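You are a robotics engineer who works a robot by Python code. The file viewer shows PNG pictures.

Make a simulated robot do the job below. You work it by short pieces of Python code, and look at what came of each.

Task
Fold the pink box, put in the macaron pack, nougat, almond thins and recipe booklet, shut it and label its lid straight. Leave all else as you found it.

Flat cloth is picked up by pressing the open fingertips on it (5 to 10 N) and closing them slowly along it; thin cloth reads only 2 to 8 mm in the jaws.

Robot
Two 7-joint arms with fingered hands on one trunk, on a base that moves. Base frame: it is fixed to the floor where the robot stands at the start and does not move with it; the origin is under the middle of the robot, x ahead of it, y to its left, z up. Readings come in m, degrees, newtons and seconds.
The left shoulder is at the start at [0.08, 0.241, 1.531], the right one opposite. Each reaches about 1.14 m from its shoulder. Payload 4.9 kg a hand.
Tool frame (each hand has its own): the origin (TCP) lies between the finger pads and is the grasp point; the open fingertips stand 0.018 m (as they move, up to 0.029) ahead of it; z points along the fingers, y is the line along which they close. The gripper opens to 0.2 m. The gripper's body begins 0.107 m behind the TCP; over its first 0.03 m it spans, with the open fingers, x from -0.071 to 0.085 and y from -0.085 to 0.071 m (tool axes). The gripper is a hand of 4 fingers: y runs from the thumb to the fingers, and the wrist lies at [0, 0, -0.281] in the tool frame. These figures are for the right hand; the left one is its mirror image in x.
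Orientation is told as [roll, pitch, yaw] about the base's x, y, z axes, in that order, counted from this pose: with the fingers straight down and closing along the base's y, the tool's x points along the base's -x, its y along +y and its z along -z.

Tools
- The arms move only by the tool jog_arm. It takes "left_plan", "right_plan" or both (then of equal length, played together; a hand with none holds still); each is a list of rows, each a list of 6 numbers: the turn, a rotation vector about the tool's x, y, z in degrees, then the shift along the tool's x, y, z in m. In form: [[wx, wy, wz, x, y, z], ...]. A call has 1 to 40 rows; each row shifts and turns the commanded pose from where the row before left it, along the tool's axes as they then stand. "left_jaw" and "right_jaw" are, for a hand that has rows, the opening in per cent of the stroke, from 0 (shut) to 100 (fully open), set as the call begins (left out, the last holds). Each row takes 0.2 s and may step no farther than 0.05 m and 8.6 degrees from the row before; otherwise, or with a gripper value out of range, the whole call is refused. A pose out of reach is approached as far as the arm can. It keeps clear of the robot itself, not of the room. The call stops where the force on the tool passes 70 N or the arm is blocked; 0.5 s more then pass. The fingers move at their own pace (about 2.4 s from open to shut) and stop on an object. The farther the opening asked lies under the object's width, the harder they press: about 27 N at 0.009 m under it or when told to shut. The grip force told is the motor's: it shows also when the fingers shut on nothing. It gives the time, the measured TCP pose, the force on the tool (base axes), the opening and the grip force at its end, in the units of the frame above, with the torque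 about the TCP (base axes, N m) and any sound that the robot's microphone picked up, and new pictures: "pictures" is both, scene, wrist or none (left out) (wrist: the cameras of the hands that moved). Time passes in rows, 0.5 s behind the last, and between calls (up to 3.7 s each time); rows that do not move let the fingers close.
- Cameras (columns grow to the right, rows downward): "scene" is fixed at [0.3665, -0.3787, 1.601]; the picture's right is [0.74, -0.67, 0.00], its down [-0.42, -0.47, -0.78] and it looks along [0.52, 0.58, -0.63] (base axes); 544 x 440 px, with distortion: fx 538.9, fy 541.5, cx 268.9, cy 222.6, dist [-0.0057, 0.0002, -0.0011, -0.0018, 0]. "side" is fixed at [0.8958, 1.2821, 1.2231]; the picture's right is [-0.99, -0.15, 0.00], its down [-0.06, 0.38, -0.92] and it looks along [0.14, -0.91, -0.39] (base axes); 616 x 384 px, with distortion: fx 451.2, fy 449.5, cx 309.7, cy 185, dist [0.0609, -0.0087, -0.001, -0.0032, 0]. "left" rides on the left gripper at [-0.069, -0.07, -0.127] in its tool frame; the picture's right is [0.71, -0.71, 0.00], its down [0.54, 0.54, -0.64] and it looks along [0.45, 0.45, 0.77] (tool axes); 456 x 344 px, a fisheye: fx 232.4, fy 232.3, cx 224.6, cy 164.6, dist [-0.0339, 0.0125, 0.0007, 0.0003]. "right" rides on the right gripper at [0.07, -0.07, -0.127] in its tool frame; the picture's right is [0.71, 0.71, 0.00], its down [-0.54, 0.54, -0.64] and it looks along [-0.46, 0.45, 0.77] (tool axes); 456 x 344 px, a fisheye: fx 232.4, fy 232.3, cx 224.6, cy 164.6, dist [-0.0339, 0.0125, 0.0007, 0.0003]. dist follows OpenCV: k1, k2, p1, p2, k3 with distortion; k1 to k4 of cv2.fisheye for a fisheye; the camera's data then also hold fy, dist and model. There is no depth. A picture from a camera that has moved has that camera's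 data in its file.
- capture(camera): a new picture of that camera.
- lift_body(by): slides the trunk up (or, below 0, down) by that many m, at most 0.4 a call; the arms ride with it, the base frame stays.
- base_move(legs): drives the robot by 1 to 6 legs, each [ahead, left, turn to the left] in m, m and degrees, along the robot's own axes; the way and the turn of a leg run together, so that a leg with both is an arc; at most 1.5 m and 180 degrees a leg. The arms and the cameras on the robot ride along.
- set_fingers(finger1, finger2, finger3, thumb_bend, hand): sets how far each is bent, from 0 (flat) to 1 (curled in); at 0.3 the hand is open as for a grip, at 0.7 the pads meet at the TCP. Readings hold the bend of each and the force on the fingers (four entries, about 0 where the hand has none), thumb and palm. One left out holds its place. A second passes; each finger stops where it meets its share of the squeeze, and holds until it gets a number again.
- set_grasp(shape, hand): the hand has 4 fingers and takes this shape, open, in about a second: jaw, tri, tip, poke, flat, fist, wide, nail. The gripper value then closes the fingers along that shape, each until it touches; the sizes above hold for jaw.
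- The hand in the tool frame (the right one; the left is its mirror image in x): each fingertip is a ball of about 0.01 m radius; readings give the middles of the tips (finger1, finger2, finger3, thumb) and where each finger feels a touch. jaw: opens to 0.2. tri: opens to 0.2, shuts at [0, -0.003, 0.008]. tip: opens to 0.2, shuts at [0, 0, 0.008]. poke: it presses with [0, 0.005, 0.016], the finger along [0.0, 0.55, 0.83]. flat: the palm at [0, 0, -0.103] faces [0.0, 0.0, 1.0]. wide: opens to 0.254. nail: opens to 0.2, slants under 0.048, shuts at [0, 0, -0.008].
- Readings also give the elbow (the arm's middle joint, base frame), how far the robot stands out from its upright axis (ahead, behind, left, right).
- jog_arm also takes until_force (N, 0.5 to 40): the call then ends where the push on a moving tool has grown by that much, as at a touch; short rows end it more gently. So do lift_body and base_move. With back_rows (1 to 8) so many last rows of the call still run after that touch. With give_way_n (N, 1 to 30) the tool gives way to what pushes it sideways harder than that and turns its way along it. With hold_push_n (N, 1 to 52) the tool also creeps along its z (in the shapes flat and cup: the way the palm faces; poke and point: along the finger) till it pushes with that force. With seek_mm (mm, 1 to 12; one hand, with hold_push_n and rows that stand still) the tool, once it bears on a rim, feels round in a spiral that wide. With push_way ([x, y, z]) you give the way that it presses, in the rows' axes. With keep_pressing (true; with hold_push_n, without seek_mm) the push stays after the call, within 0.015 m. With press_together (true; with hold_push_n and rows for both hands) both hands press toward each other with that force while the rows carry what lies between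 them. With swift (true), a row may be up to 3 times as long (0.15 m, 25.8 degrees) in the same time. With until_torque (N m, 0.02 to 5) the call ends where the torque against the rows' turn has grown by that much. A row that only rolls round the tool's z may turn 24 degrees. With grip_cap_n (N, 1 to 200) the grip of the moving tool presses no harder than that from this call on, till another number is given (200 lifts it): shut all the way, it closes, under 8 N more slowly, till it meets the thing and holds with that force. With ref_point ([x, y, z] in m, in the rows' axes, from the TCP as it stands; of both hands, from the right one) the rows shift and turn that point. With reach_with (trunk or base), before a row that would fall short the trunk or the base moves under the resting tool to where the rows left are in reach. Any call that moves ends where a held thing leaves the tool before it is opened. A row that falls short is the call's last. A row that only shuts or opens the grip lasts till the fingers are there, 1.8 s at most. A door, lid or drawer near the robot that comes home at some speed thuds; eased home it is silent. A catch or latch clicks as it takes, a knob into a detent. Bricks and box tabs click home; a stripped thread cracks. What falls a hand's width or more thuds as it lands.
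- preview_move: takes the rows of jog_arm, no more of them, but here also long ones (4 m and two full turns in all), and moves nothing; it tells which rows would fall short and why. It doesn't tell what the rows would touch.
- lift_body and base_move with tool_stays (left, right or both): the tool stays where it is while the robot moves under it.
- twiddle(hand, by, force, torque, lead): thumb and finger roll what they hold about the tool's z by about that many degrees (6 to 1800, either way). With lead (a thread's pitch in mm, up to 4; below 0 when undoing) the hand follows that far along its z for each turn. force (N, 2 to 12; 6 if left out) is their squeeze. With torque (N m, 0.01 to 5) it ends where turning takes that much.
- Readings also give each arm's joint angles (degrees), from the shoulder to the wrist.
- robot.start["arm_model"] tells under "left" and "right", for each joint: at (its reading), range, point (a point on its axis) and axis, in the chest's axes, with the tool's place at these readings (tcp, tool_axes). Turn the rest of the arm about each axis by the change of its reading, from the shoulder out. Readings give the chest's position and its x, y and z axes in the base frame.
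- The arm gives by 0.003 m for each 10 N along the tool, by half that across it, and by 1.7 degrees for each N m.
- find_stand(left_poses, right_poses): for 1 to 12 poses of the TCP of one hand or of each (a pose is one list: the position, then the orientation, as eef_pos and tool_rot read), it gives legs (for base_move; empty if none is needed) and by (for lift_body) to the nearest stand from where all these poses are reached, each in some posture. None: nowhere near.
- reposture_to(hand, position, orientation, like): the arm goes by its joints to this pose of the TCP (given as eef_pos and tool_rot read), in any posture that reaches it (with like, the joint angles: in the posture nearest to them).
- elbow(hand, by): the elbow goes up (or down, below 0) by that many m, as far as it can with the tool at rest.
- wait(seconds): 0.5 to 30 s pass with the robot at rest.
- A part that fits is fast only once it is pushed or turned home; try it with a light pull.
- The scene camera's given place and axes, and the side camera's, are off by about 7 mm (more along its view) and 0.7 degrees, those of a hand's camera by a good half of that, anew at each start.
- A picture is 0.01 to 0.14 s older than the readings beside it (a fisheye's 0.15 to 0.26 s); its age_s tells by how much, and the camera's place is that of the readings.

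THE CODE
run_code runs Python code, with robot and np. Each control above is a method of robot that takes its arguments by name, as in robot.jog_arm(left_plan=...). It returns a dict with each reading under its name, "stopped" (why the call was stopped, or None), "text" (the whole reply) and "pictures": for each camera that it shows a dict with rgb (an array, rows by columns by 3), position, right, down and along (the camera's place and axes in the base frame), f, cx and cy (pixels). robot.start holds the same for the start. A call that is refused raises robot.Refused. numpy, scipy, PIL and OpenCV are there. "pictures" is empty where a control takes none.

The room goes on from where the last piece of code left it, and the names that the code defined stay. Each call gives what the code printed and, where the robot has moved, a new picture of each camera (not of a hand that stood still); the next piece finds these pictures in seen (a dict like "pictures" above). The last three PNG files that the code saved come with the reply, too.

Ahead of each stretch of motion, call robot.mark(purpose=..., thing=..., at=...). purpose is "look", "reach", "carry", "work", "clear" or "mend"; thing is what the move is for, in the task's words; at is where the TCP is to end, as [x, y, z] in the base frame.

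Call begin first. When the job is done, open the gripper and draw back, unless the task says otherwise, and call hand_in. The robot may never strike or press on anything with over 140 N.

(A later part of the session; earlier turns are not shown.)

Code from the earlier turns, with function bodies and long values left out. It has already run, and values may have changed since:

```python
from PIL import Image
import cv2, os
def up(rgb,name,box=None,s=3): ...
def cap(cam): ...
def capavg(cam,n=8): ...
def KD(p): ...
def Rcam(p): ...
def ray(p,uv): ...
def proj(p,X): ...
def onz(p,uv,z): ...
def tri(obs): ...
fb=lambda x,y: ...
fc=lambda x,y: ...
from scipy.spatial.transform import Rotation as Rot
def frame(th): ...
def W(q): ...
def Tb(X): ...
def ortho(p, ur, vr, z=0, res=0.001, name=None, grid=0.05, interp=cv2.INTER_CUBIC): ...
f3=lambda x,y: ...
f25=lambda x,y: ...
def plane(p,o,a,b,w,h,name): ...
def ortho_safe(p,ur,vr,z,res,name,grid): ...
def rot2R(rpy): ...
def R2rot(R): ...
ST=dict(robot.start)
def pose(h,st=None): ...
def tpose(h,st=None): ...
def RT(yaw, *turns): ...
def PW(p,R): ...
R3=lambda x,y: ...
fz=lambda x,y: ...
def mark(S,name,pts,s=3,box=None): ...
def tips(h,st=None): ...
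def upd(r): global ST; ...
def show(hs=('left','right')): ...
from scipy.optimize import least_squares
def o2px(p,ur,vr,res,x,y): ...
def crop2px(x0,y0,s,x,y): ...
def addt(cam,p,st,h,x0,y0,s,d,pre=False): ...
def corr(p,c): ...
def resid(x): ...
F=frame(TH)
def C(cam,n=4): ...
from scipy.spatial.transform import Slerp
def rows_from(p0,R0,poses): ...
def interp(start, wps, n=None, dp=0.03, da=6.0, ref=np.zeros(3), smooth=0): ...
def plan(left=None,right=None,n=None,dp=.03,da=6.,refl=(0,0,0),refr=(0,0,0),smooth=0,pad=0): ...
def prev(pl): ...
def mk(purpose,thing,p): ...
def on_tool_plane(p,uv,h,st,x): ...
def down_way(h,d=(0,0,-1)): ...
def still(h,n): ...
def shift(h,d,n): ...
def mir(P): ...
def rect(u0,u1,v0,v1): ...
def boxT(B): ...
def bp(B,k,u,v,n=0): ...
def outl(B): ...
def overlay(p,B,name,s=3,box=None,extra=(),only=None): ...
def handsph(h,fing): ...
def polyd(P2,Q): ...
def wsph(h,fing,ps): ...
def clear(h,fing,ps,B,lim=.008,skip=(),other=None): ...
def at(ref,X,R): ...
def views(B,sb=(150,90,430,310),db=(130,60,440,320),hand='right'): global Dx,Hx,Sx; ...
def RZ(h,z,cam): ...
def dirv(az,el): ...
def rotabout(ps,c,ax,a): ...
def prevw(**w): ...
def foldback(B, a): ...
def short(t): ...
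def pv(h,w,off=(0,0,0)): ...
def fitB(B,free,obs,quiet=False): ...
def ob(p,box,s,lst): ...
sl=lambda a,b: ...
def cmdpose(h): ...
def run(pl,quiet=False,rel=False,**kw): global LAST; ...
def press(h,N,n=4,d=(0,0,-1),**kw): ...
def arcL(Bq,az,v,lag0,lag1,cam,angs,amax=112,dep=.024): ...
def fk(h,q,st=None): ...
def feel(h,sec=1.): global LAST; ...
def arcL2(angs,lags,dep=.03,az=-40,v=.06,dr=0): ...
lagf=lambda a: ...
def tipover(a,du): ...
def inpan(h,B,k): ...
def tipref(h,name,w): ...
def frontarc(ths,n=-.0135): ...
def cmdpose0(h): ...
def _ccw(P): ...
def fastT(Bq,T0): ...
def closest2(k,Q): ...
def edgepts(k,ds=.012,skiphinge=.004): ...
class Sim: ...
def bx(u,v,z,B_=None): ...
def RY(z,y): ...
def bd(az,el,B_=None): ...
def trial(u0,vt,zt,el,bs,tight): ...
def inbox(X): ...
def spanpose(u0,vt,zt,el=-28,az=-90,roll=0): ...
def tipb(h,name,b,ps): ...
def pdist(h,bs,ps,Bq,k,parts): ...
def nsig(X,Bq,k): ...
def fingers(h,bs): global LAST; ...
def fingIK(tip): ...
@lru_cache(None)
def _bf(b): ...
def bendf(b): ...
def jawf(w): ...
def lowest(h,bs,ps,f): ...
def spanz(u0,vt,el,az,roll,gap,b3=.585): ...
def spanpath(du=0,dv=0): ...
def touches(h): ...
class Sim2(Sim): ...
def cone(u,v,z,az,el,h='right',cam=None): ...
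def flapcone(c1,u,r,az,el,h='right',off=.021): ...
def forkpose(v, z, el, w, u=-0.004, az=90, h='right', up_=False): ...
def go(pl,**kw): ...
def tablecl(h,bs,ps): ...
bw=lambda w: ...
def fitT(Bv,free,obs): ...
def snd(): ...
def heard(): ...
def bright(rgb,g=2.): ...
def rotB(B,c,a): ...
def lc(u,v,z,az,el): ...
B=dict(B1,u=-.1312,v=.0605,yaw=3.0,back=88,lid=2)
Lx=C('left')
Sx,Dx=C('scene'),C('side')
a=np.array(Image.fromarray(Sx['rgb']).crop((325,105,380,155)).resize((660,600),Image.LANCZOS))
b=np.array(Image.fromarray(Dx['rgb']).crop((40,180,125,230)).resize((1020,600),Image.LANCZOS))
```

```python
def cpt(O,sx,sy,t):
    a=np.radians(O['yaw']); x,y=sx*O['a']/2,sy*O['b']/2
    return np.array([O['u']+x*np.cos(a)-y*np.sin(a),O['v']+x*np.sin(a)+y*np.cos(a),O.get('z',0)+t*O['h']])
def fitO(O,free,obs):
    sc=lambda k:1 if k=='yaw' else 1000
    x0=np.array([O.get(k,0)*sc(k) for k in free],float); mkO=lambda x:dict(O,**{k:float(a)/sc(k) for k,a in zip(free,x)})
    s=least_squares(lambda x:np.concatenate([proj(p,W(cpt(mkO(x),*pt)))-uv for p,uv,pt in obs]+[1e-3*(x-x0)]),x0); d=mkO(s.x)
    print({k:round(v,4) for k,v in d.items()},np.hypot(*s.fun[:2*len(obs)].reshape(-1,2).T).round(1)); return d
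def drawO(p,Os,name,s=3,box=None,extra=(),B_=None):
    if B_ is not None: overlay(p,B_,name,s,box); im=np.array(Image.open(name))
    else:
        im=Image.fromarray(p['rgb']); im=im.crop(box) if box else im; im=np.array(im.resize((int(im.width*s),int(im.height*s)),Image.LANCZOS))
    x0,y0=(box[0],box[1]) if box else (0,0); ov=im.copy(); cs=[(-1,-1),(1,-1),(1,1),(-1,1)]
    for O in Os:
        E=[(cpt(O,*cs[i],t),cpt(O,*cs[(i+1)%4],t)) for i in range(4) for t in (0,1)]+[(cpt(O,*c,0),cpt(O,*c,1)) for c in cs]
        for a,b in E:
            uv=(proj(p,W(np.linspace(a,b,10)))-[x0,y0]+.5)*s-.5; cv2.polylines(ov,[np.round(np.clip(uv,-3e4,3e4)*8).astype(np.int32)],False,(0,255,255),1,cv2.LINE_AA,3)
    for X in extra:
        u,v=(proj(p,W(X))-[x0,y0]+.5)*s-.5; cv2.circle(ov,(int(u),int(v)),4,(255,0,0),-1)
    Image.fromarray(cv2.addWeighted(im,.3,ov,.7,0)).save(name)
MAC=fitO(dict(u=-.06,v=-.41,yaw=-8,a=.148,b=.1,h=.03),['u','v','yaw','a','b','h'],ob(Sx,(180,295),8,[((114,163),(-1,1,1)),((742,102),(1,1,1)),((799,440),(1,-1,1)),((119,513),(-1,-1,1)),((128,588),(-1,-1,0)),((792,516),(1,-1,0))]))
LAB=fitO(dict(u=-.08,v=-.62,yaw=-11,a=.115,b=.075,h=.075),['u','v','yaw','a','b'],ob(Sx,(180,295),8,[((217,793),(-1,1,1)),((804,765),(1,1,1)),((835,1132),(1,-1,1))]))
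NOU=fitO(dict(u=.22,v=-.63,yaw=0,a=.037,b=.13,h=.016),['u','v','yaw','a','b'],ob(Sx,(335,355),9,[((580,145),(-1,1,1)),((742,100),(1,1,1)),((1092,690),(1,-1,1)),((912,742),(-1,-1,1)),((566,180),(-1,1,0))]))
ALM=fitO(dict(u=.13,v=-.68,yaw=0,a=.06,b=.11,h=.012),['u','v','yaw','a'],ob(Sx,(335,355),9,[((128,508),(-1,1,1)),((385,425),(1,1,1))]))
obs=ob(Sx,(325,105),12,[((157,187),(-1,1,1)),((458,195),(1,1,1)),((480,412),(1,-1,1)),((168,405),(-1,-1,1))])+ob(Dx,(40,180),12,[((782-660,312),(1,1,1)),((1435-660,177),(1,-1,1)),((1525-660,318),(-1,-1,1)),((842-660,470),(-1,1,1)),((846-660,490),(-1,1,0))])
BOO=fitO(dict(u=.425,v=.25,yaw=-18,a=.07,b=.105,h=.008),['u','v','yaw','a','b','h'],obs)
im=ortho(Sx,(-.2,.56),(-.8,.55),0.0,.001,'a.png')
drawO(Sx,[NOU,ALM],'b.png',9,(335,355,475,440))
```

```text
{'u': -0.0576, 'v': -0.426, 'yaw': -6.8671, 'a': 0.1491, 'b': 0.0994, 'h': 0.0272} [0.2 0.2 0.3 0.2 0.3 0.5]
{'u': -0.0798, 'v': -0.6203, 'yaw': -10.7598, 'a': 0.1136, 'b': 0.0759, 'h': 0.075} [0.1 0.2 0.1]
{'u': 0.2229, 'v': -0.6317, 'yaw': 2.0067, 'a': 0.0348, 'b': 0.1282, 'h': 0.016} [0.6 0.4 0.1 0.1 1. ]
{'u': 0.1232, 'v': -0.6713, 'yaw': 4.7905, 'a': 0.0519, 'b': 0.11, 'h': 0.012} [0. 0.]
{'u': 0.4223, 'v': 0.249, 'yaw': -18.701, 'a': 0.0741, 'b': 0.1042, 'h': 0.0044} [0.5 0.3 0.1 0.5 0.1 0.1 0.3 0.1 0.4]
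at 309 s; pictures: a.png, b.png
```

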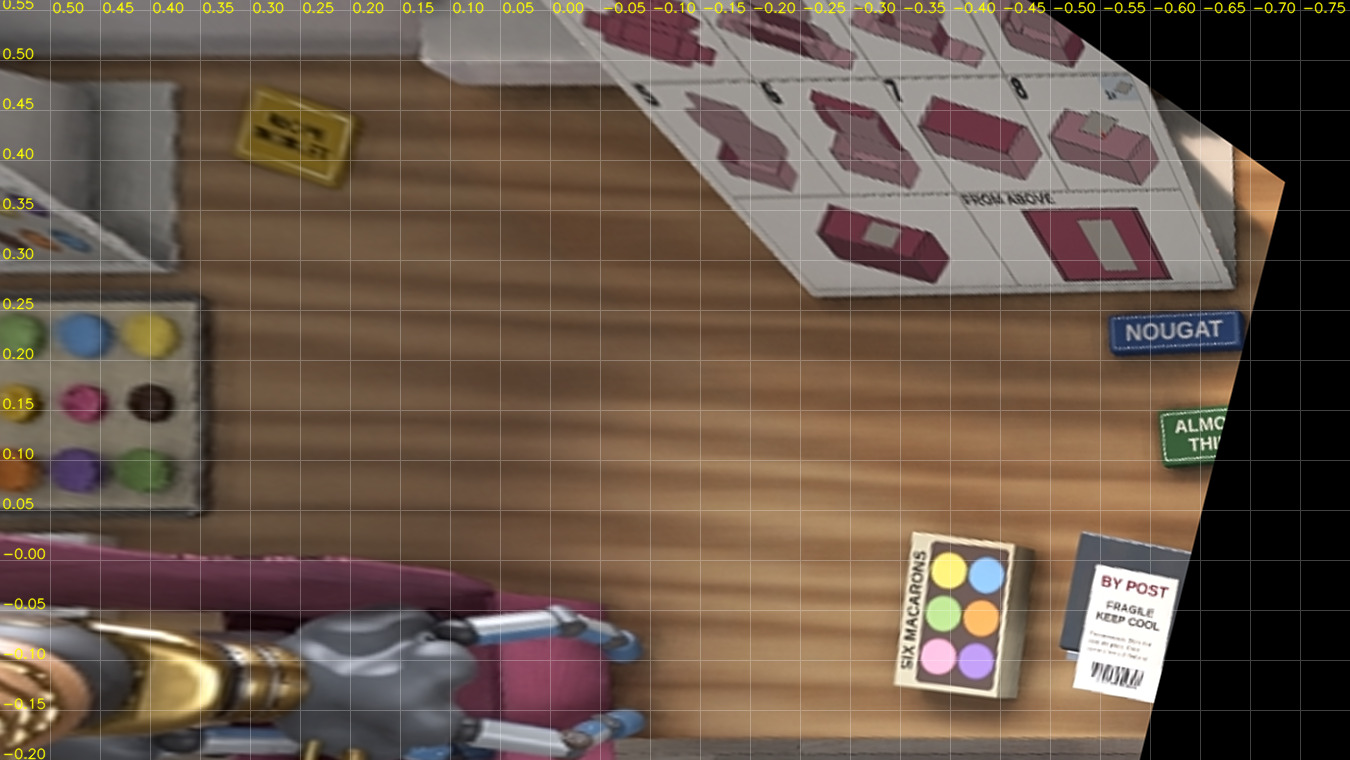

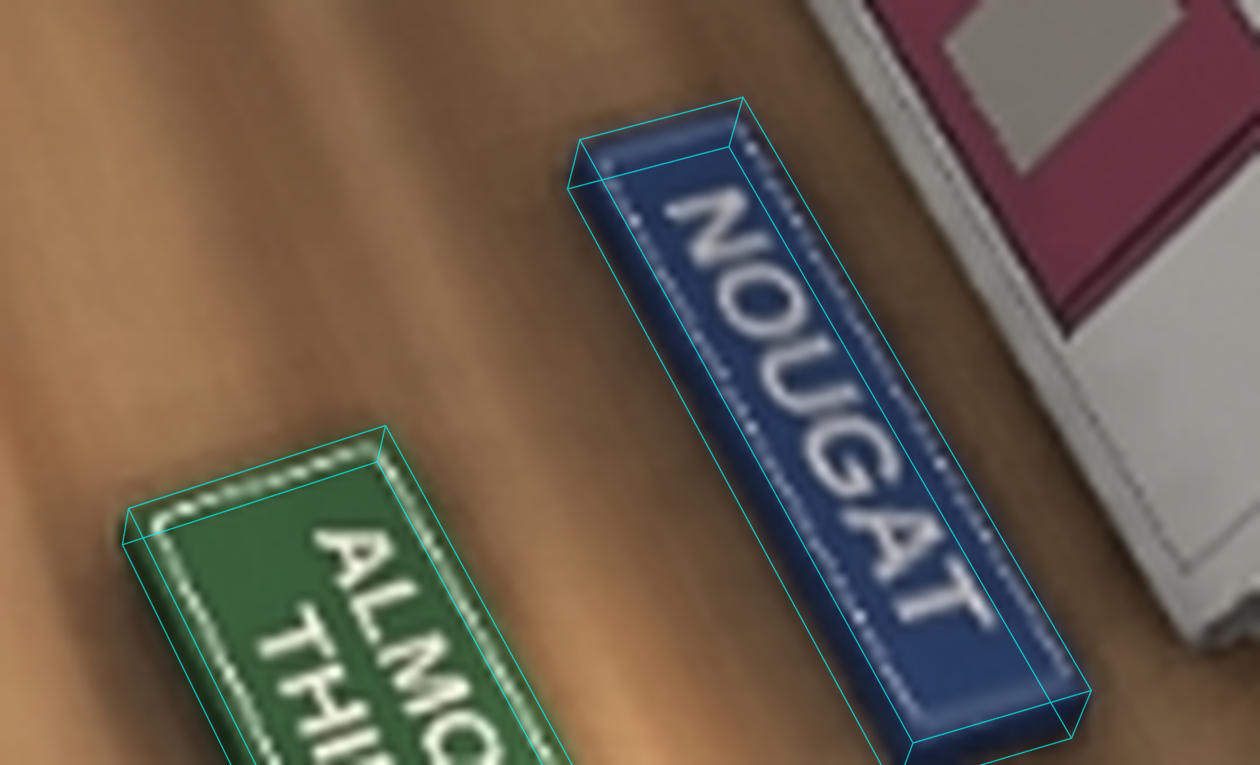

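```python
def down(h,u,v,z,camaz,tilt=0,taz=0):
    # tips' middle at (u,v,z); z axis leaning by tilt toward azimuth taz
    return at([0,0,.008],[u,v,z],RZ(h,dirv(taz,-90+tilt),dirv(camaz,0)))
def P6(ps): 
    r=PW(*ps); return [float(x) for x in np.r_[r[0],r[1]]] if len(r)==2 else r
print(PW(*tpose('left')),ST['left_eef_pos'],ST['left_tool_rot'])
print(Tb(np.array(ST['chest position'])), Tb(np.r_[ST['robot x, y, heading'][:2],0]), np.degrees(np.arctan2(F[0,1],F[0,0])))
```

```text
[0.9744, 0.7041, 0.8174, 1.699999999999996, -0.6000000000000009, -160.49999999999997] [0.9744, 0.7041, 0.8174] [1.7, -0.6, -160.5]
[-0.7226  0.0008  0.7299] [-0.7245 -0.0008 -0.8   ] -28.8
at 309 s; pictures: none, as the robot has not moved
```

```python
rp=[down('right',-.058,-.426,.014,173),down('right',.08,0,.016,90),down('right',.223,-.632,.012,182,4,0),down('right',.123,-.671,.012,185),down('right',.08,-.04,.042,90),down('right',.08,0,.13,90)]
lp=[down('left',.422,.249,.012,161),down('left',.08,0,.06,180),down('left',.08,0,.14,180)]
r=robot.find_stand(left_poses=[PW(*p) for p in lp],right_poses=[PW(*p) for p in rp]); print(r['text'])
r=robot.find_stand(right_poses=[PW(*p) for p in rp]); print(r['text'])
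for h,L,sv in (('right',rp,-.241),('left',lp,.241)):
    for p,R in L:
        w=p-R[:,2]*.281; print(h,w.round(3),[round(float(np.linalg.norm(w-[-.7245+.21+.078,sv-.06,.73-dz])),3) for dz in (0,.1,.2,.3,.4)])
```

```text
legs: [[0.375, 0.075, 0.0]]
by: -0.4
legs: [[0.3, -0.075, 0.0]]
by: -0.2
right [-0.058 -0.426  0.303] [0.584, 0.516, 0.459, 0.418, 0.4]
right [0.08  0.    0.305] [0.733, 0.68, 0.639, 0.611, 0.598]
right [ 0.203 -0.632  0.3  ] [0.838, 0.792, 0.756, 0.732, 0.721]
right [ 0.123 -0.671  0.301] [0.796, 0.747, 0.709, 0.683, 0.671]
right [ 0.08  -0.04   0.331] [0.703, 0.651, 0.612, 0.587, 0.579]
right [0.08  0.    0.419] [0.674, 0.634, 0.608, 0.598, 0.604]
left [0.422 0.249 0.301] [0.962, 0.922, 0.891, 0.871, 0.862]
left [0.08  0.    0.349] [0.667, 0.615, 0.576, 0.553, 0.548]
left [0.08  0.    0.429] [0.625, 0.583, 0.557, 0.547, 0.556]
at 311 s; pictures: scene, side
```

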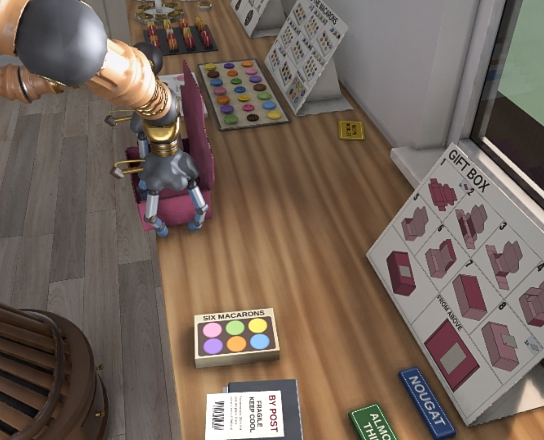

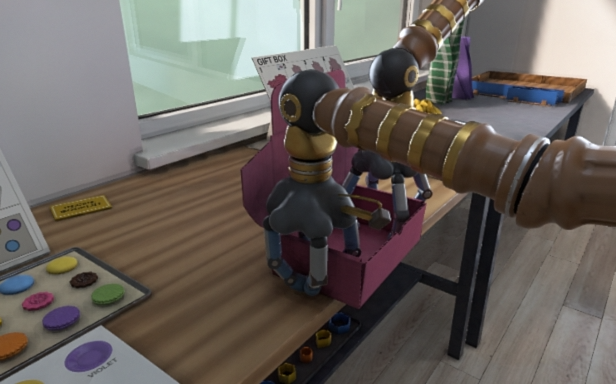

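```python
pr,Rr=tpose('right'); pl_,Rl=tpose('left')
DB=np.array([.21,-.10,0])
g=down('right',MAC['u'],MAC['v'],.125,180+MAC['yaw']); g0=(g[0]-DB,g[1])
wr=[(pr+[-.001,-.001,.03],Rr),(pr+[-.004,-.006,.075],Rr),(pr+[-.012,-.03,.108],Rr),(pr+[-.05,-.11,.118],Rr),g0]
psr=interp(cmdpose('right'),wr,dp=.032,da=6)
RB=[bendf(b) for b in (.5,.5,.55,.55)]
for ps in psr[:7]: print(inbox(ps[0]).round(3),clear('right',RB,ps,B,.004))
lt=(pl_+[0,.001,.004],Rl); c=cmdpose('left'); psl=interp(c,[lt],n=4)+[lt]*(len(psr)-4)
mk('clear','pink box',g0[0])
go({'left':psl,'right':psr}); heard(); print(ST['left_torque'])
Sx,Dx=C('scene'),C('side'); overlay(Sx,B,'a.png',5,(90,40,280,260))
```

```text
[-0.006 -0.119  0.049] []
[-0.008 -0.122  0.079] []
[-0.012 -0.13   0.107] []
[-0.018 -0.147  0.131] []
[-0.032 -0.173  0.135] []
[-0.046 -0.199  0.138] []
[-0.061 -0.225  0.142] []
t 315.1 left p [-0.1384  0.1885  0.0208] err [-2.5 -0.4 -0.6] 0.5 F [ 0.1 -0.   0.7] w 0.0295 ff [4.4, 6.8, 0.0, 0.0, 0.0, 0.0] q [-21.1, 6.4, 17.3, 92.0, -0.4, -97.3, -38.4]
t 315.1 right p [-0.27   -0.324   0.1357] err [-2.4  2.1  2.7] 1.1 F [ 1.  -0.  -0.2] w 0.0759 ff [0.0, 0.1, 0.0, 0.0, 0.0, 0.0] q [62.9, 85.8, -134.7, 122.5, 57.5, -57.6, 33.6]
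[]
[0.05, -0.02, -0.01]
at 315 s; pictures: scene, right, side, a.png
```

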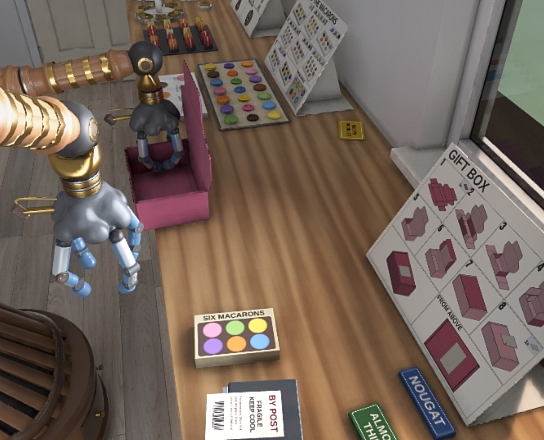

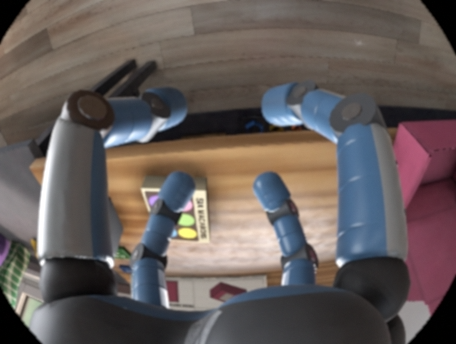

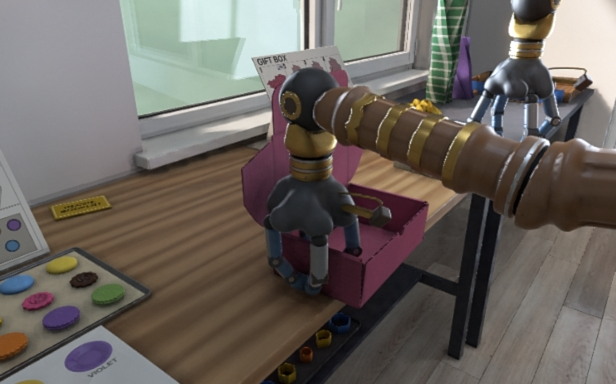

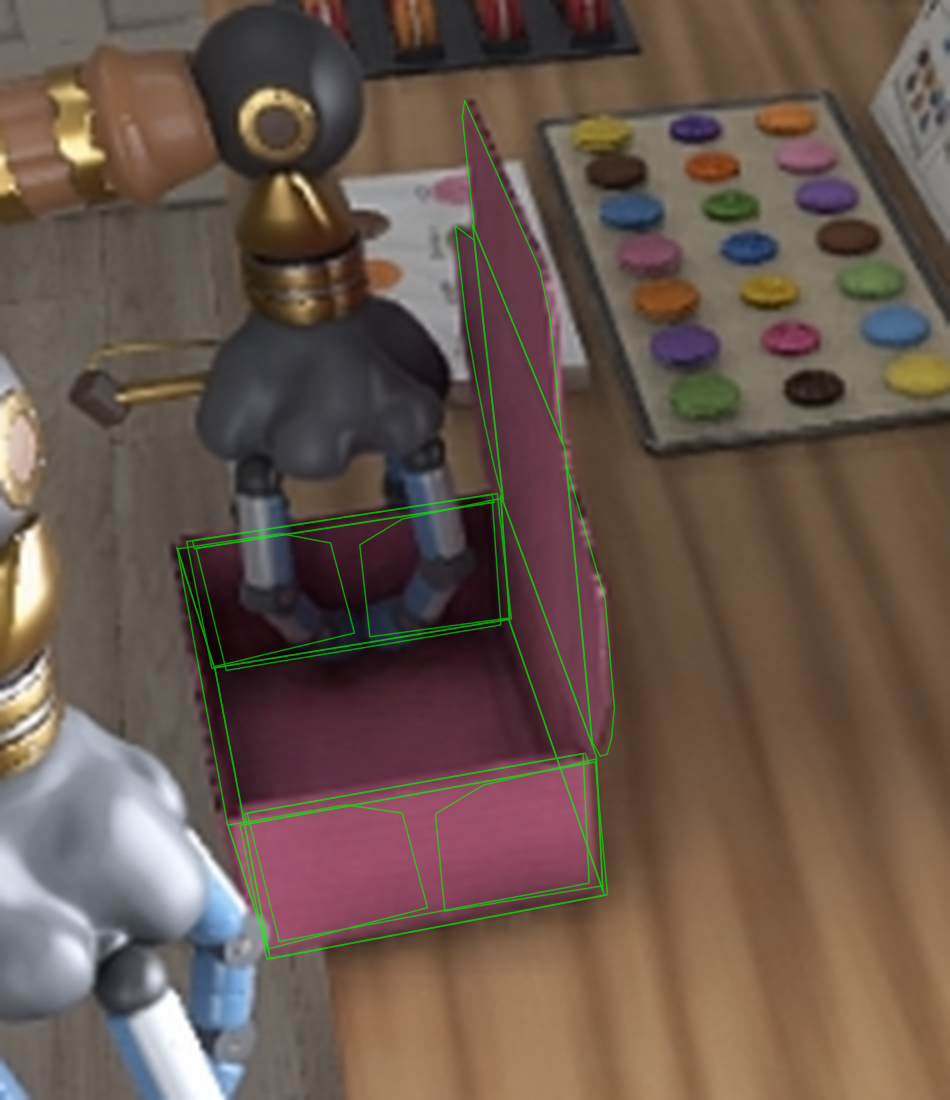

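```python
mk('carry','pink box',tpose('left')[0]+DB)
LAST=upd(robot.base_move(legs=[[.21,-.10,0]])); print(LAST['stopped'],ST['robot x, y, heading'],Tb(np.array(ST['chest position'])),ST['left_force'],ST['left_torque'],tpose('left')[0],tpose('right')[0]); heard()
B.update(u=B['u']+.21-.003,v=B['v']-.10,yaw=0); T0=boxT(B)['base']
Sx,Dx,Rx=C('scene'),C('side'),C('right'); overlay(Sx,B,'a.png',5,(180,40,380,280)); overlay(Dx,B,'b.png',5,(170,20,400,290)); drawO(Rx,[MAC,LAB],'c.png',3)
```

```text
None [0.5007, 0.6369, -28.7] [-0.5093 -0.1013  0.7256] [0.3, 0.9, 0.4] [0.05, -0.06, -0.03] [0.0691 0.0871 0.021 ] [-0.062  -0.4241  0.1353]
[]
at 318 s; pictures: scene, right, left, side, a.png, b.png, c.png
```

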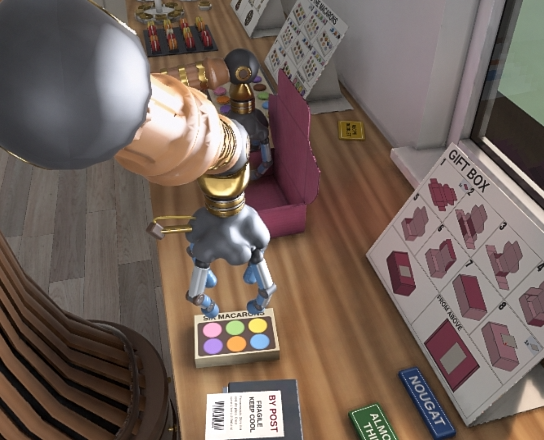

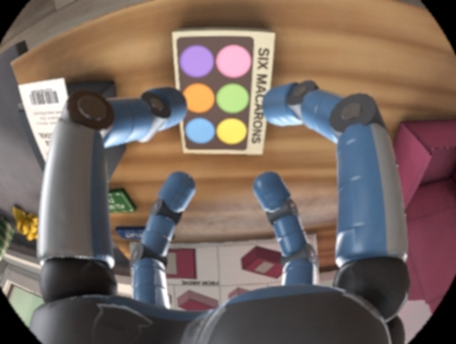

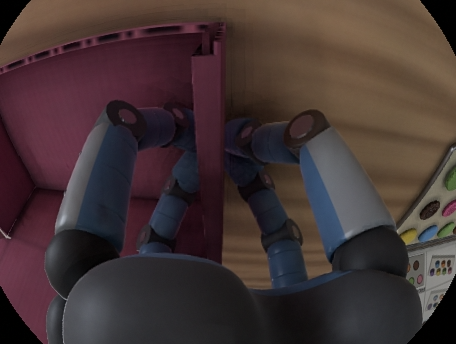

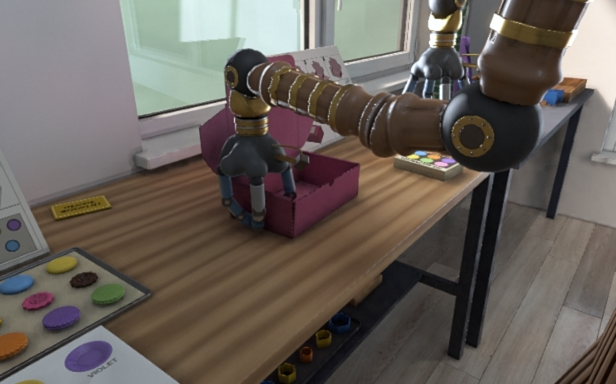

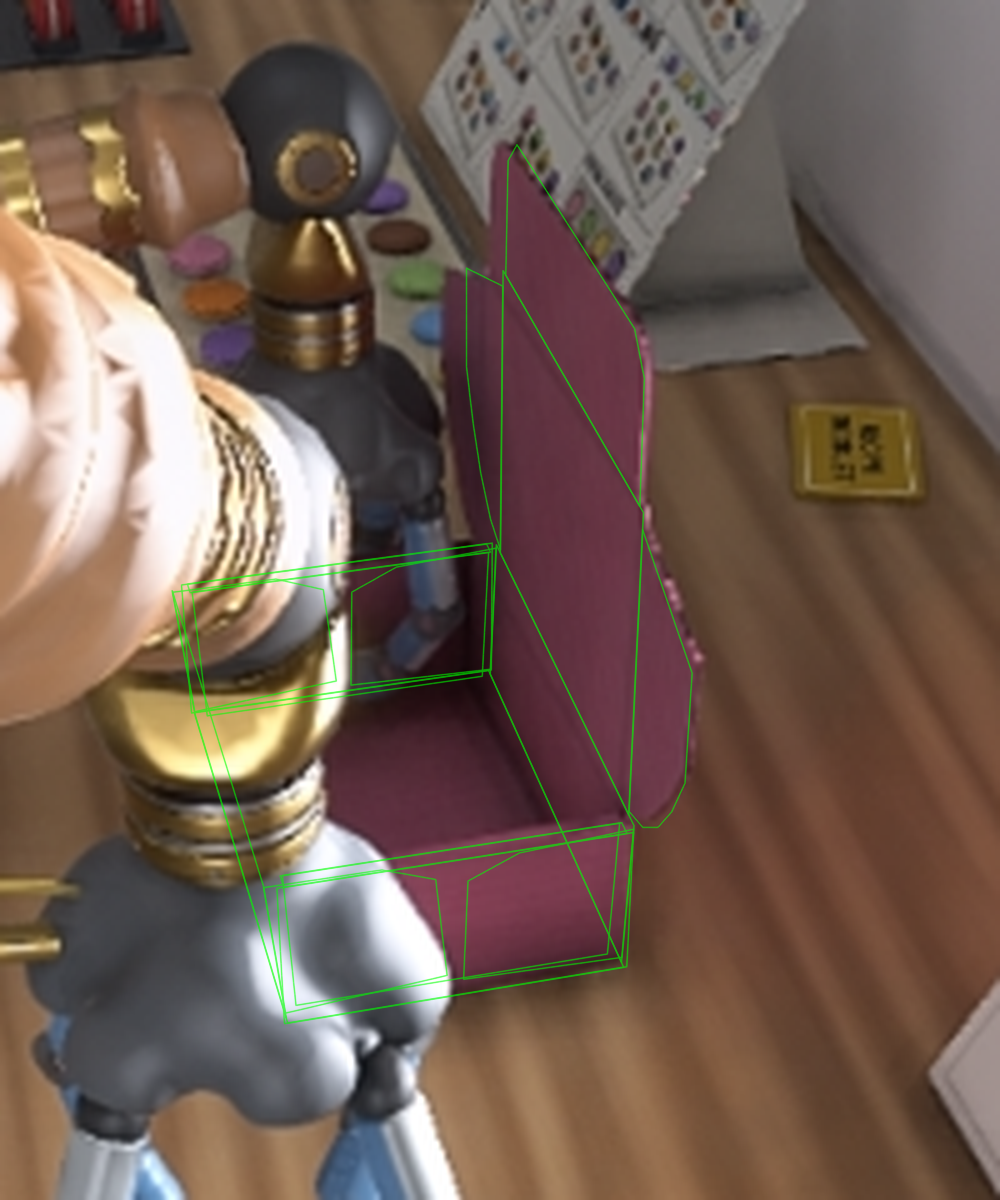

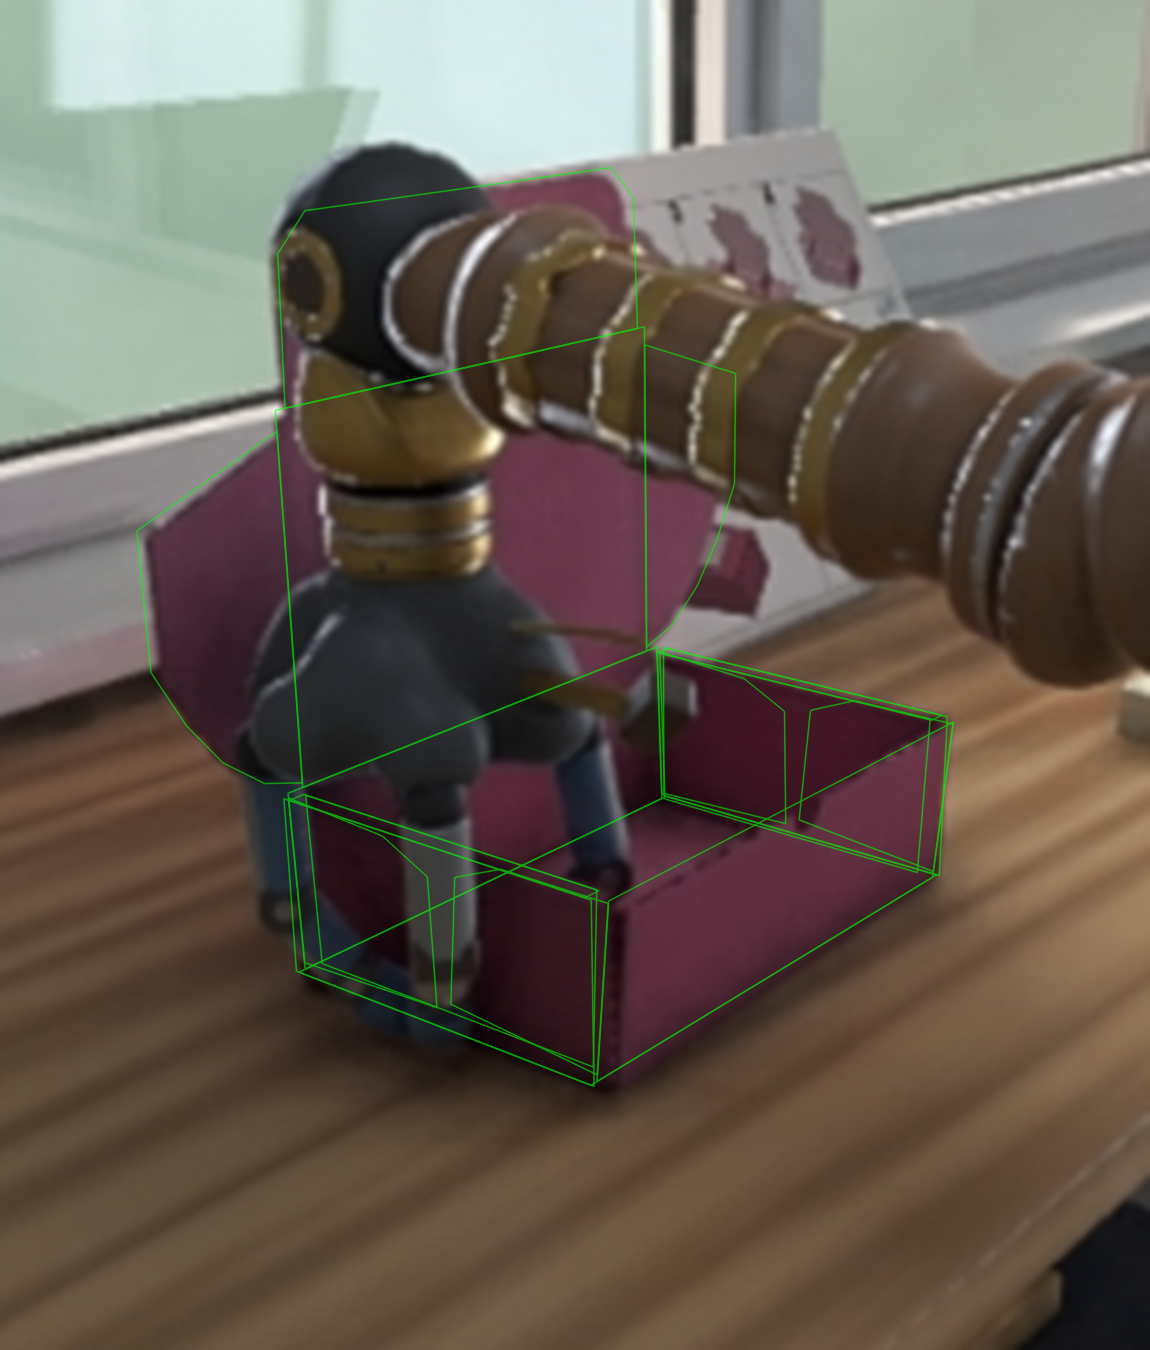

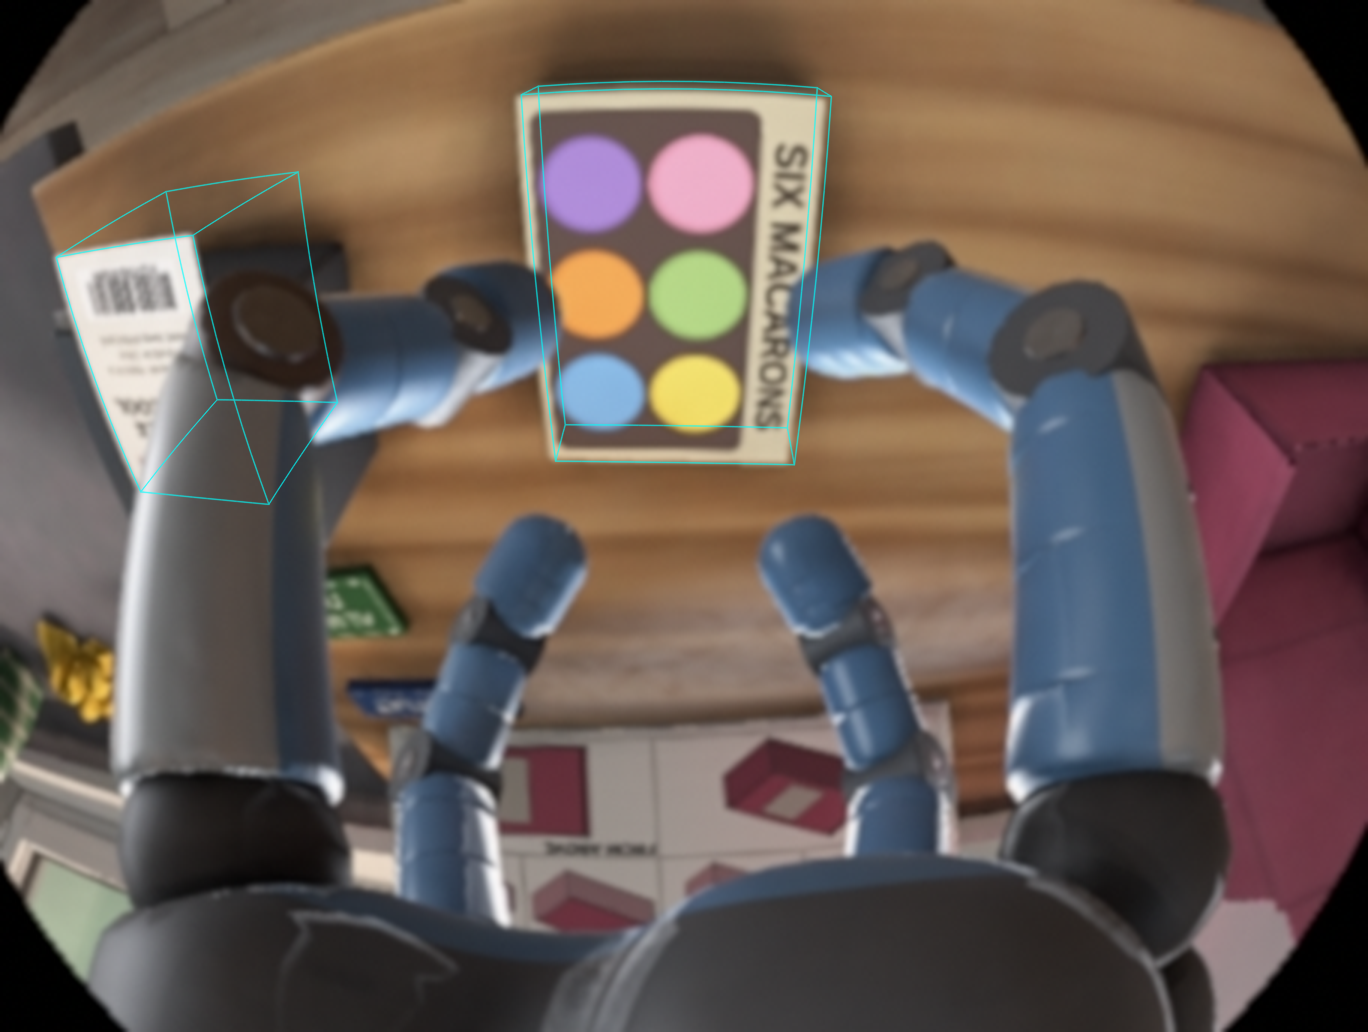

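```python
B.update(u=.0725,v=-.039,yaw=1.8); T0=boxT(B)['base']
pl_,Rl=tpose('left'); pr,Rr=tpose('right')
g=down('right',MAC['u'],MAC['v'],.0155,180+MAC['yaw'])
zs=[.133,.13,.124,.114,.10,.084,.068,.053,.040,.031,.0255,.0235]
psr=[(np.r_[pr[:2]+(g[0][:2]-pr[:2])*min(1,(i+1)/5),z],Slerp([0,1],Rot.from_matrix([Rr,g[1]]))([min(1,(i+1)/5)]).as_matrix()[0]) for i,z in enumerate(zs)]
park=down('left',.10,.235,.125,175)
psl=[(pl_+[0,0,.001],Rl),(pl_+[-.001,0,.004],Rl)]+interp((pl_+[-.001,0,.004],Rl),[(pl_+[-.003,0,.05],Rl),(pl_+[-.008,.008,.09],Rl),(pl_+[-.012,.05,.108],Rl),(pl_+[0,.11,.112],Rl),park],n=10)
for ps in psl: print(ps[0].round(3),clear('left',[jawf(.05)]*4,ps,B,.003))
print(g[0],clear('right',[jawf(.172)]*4,g,B,.01))
mk('reach','macaron pack',g[0])
go({'left':psl,'right':psr},rel=True,left_jaw=25,right_jaw=86); heard()
Sx,Dx,Rx,Lx=C('scene'),C('side'),C('right'),C('left'); overlay(Dx,B,'a.png',5,(170,20,400,290)); drawO(Rx,[MAC],'b.png',3); drawO(Lx,[BOO],'c.png',3,B_=B)
```

```text
[0.069 0.087 0.022] ['f12-base(in) 1', 'f22-base(in) 1', 'f12-iL(out) 3', 'f22-iL(out) 2', 'f32-table 2', 'th2-table 2']
[0.068 0.087 0.025] ['f12-iL(out) 2', 'f22-iL(out) 2']
[0.067 0.087 0.049] ['f12-iL(out) 2', 'f22-iL(out) 2']
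[0.066 0.088 0.074] ['f12-iL(out) 2', 'f22-iL(out) 1']
[0.063 0.092 0.097] ['f12-tL(out) 2', 'f22-tL(out) 2', 'f12-iL(out) 2', 'f22-iL(out) 2']
[0.06  0.104 0.115] []
[0.058 0.127 0.125] []
[0.06 0.15 0.13] []
[0.064 0.174 0.131] []
[0.069 0.197 0.133] []
[0.085 0.216 0.133] []
[0.1   0.235 0.133] []
[-0.0576 -0.426   0.0235] ['f12-table 4', 'f22-table 4', 'f32-table 4', 'th2-table 4', 'f11-mac -5', 'f12-mac -12', 'f21-mac -8', 'f22-mac -16', 'f31-mac 9', 'f32-mac 5', 'th1-mac -5', 'th2-mac -11']
t 320.4 left p [0.1    0.2363 0.1326] err [ 0.   1.3 -0.4] 0.4 F [-1.  0.  0.] w 0.0494 ff [0.1, 0.1, 0.0, 0.0, 0.0, 0.0] q [-7.5, 14.2, 21.1, 98.6, -5.2, -111.9, -64.8]
t 320.4 right p [-0.0573 -0.4268  0.0244] err [ 0.3 -0.7  0.9] 0.2 F [ 0.  -0.2 -0.7] w 0.17 ff [0.1, 0.1, 0.0, 0.0, 0.0, 0.1] q [66.0, 71.5, -136.6, 108.9, 50.9, -56.6, 25.0]
[]
at 320 s; pictures: scene, right, left, side, a.png, b.png, c.png
```

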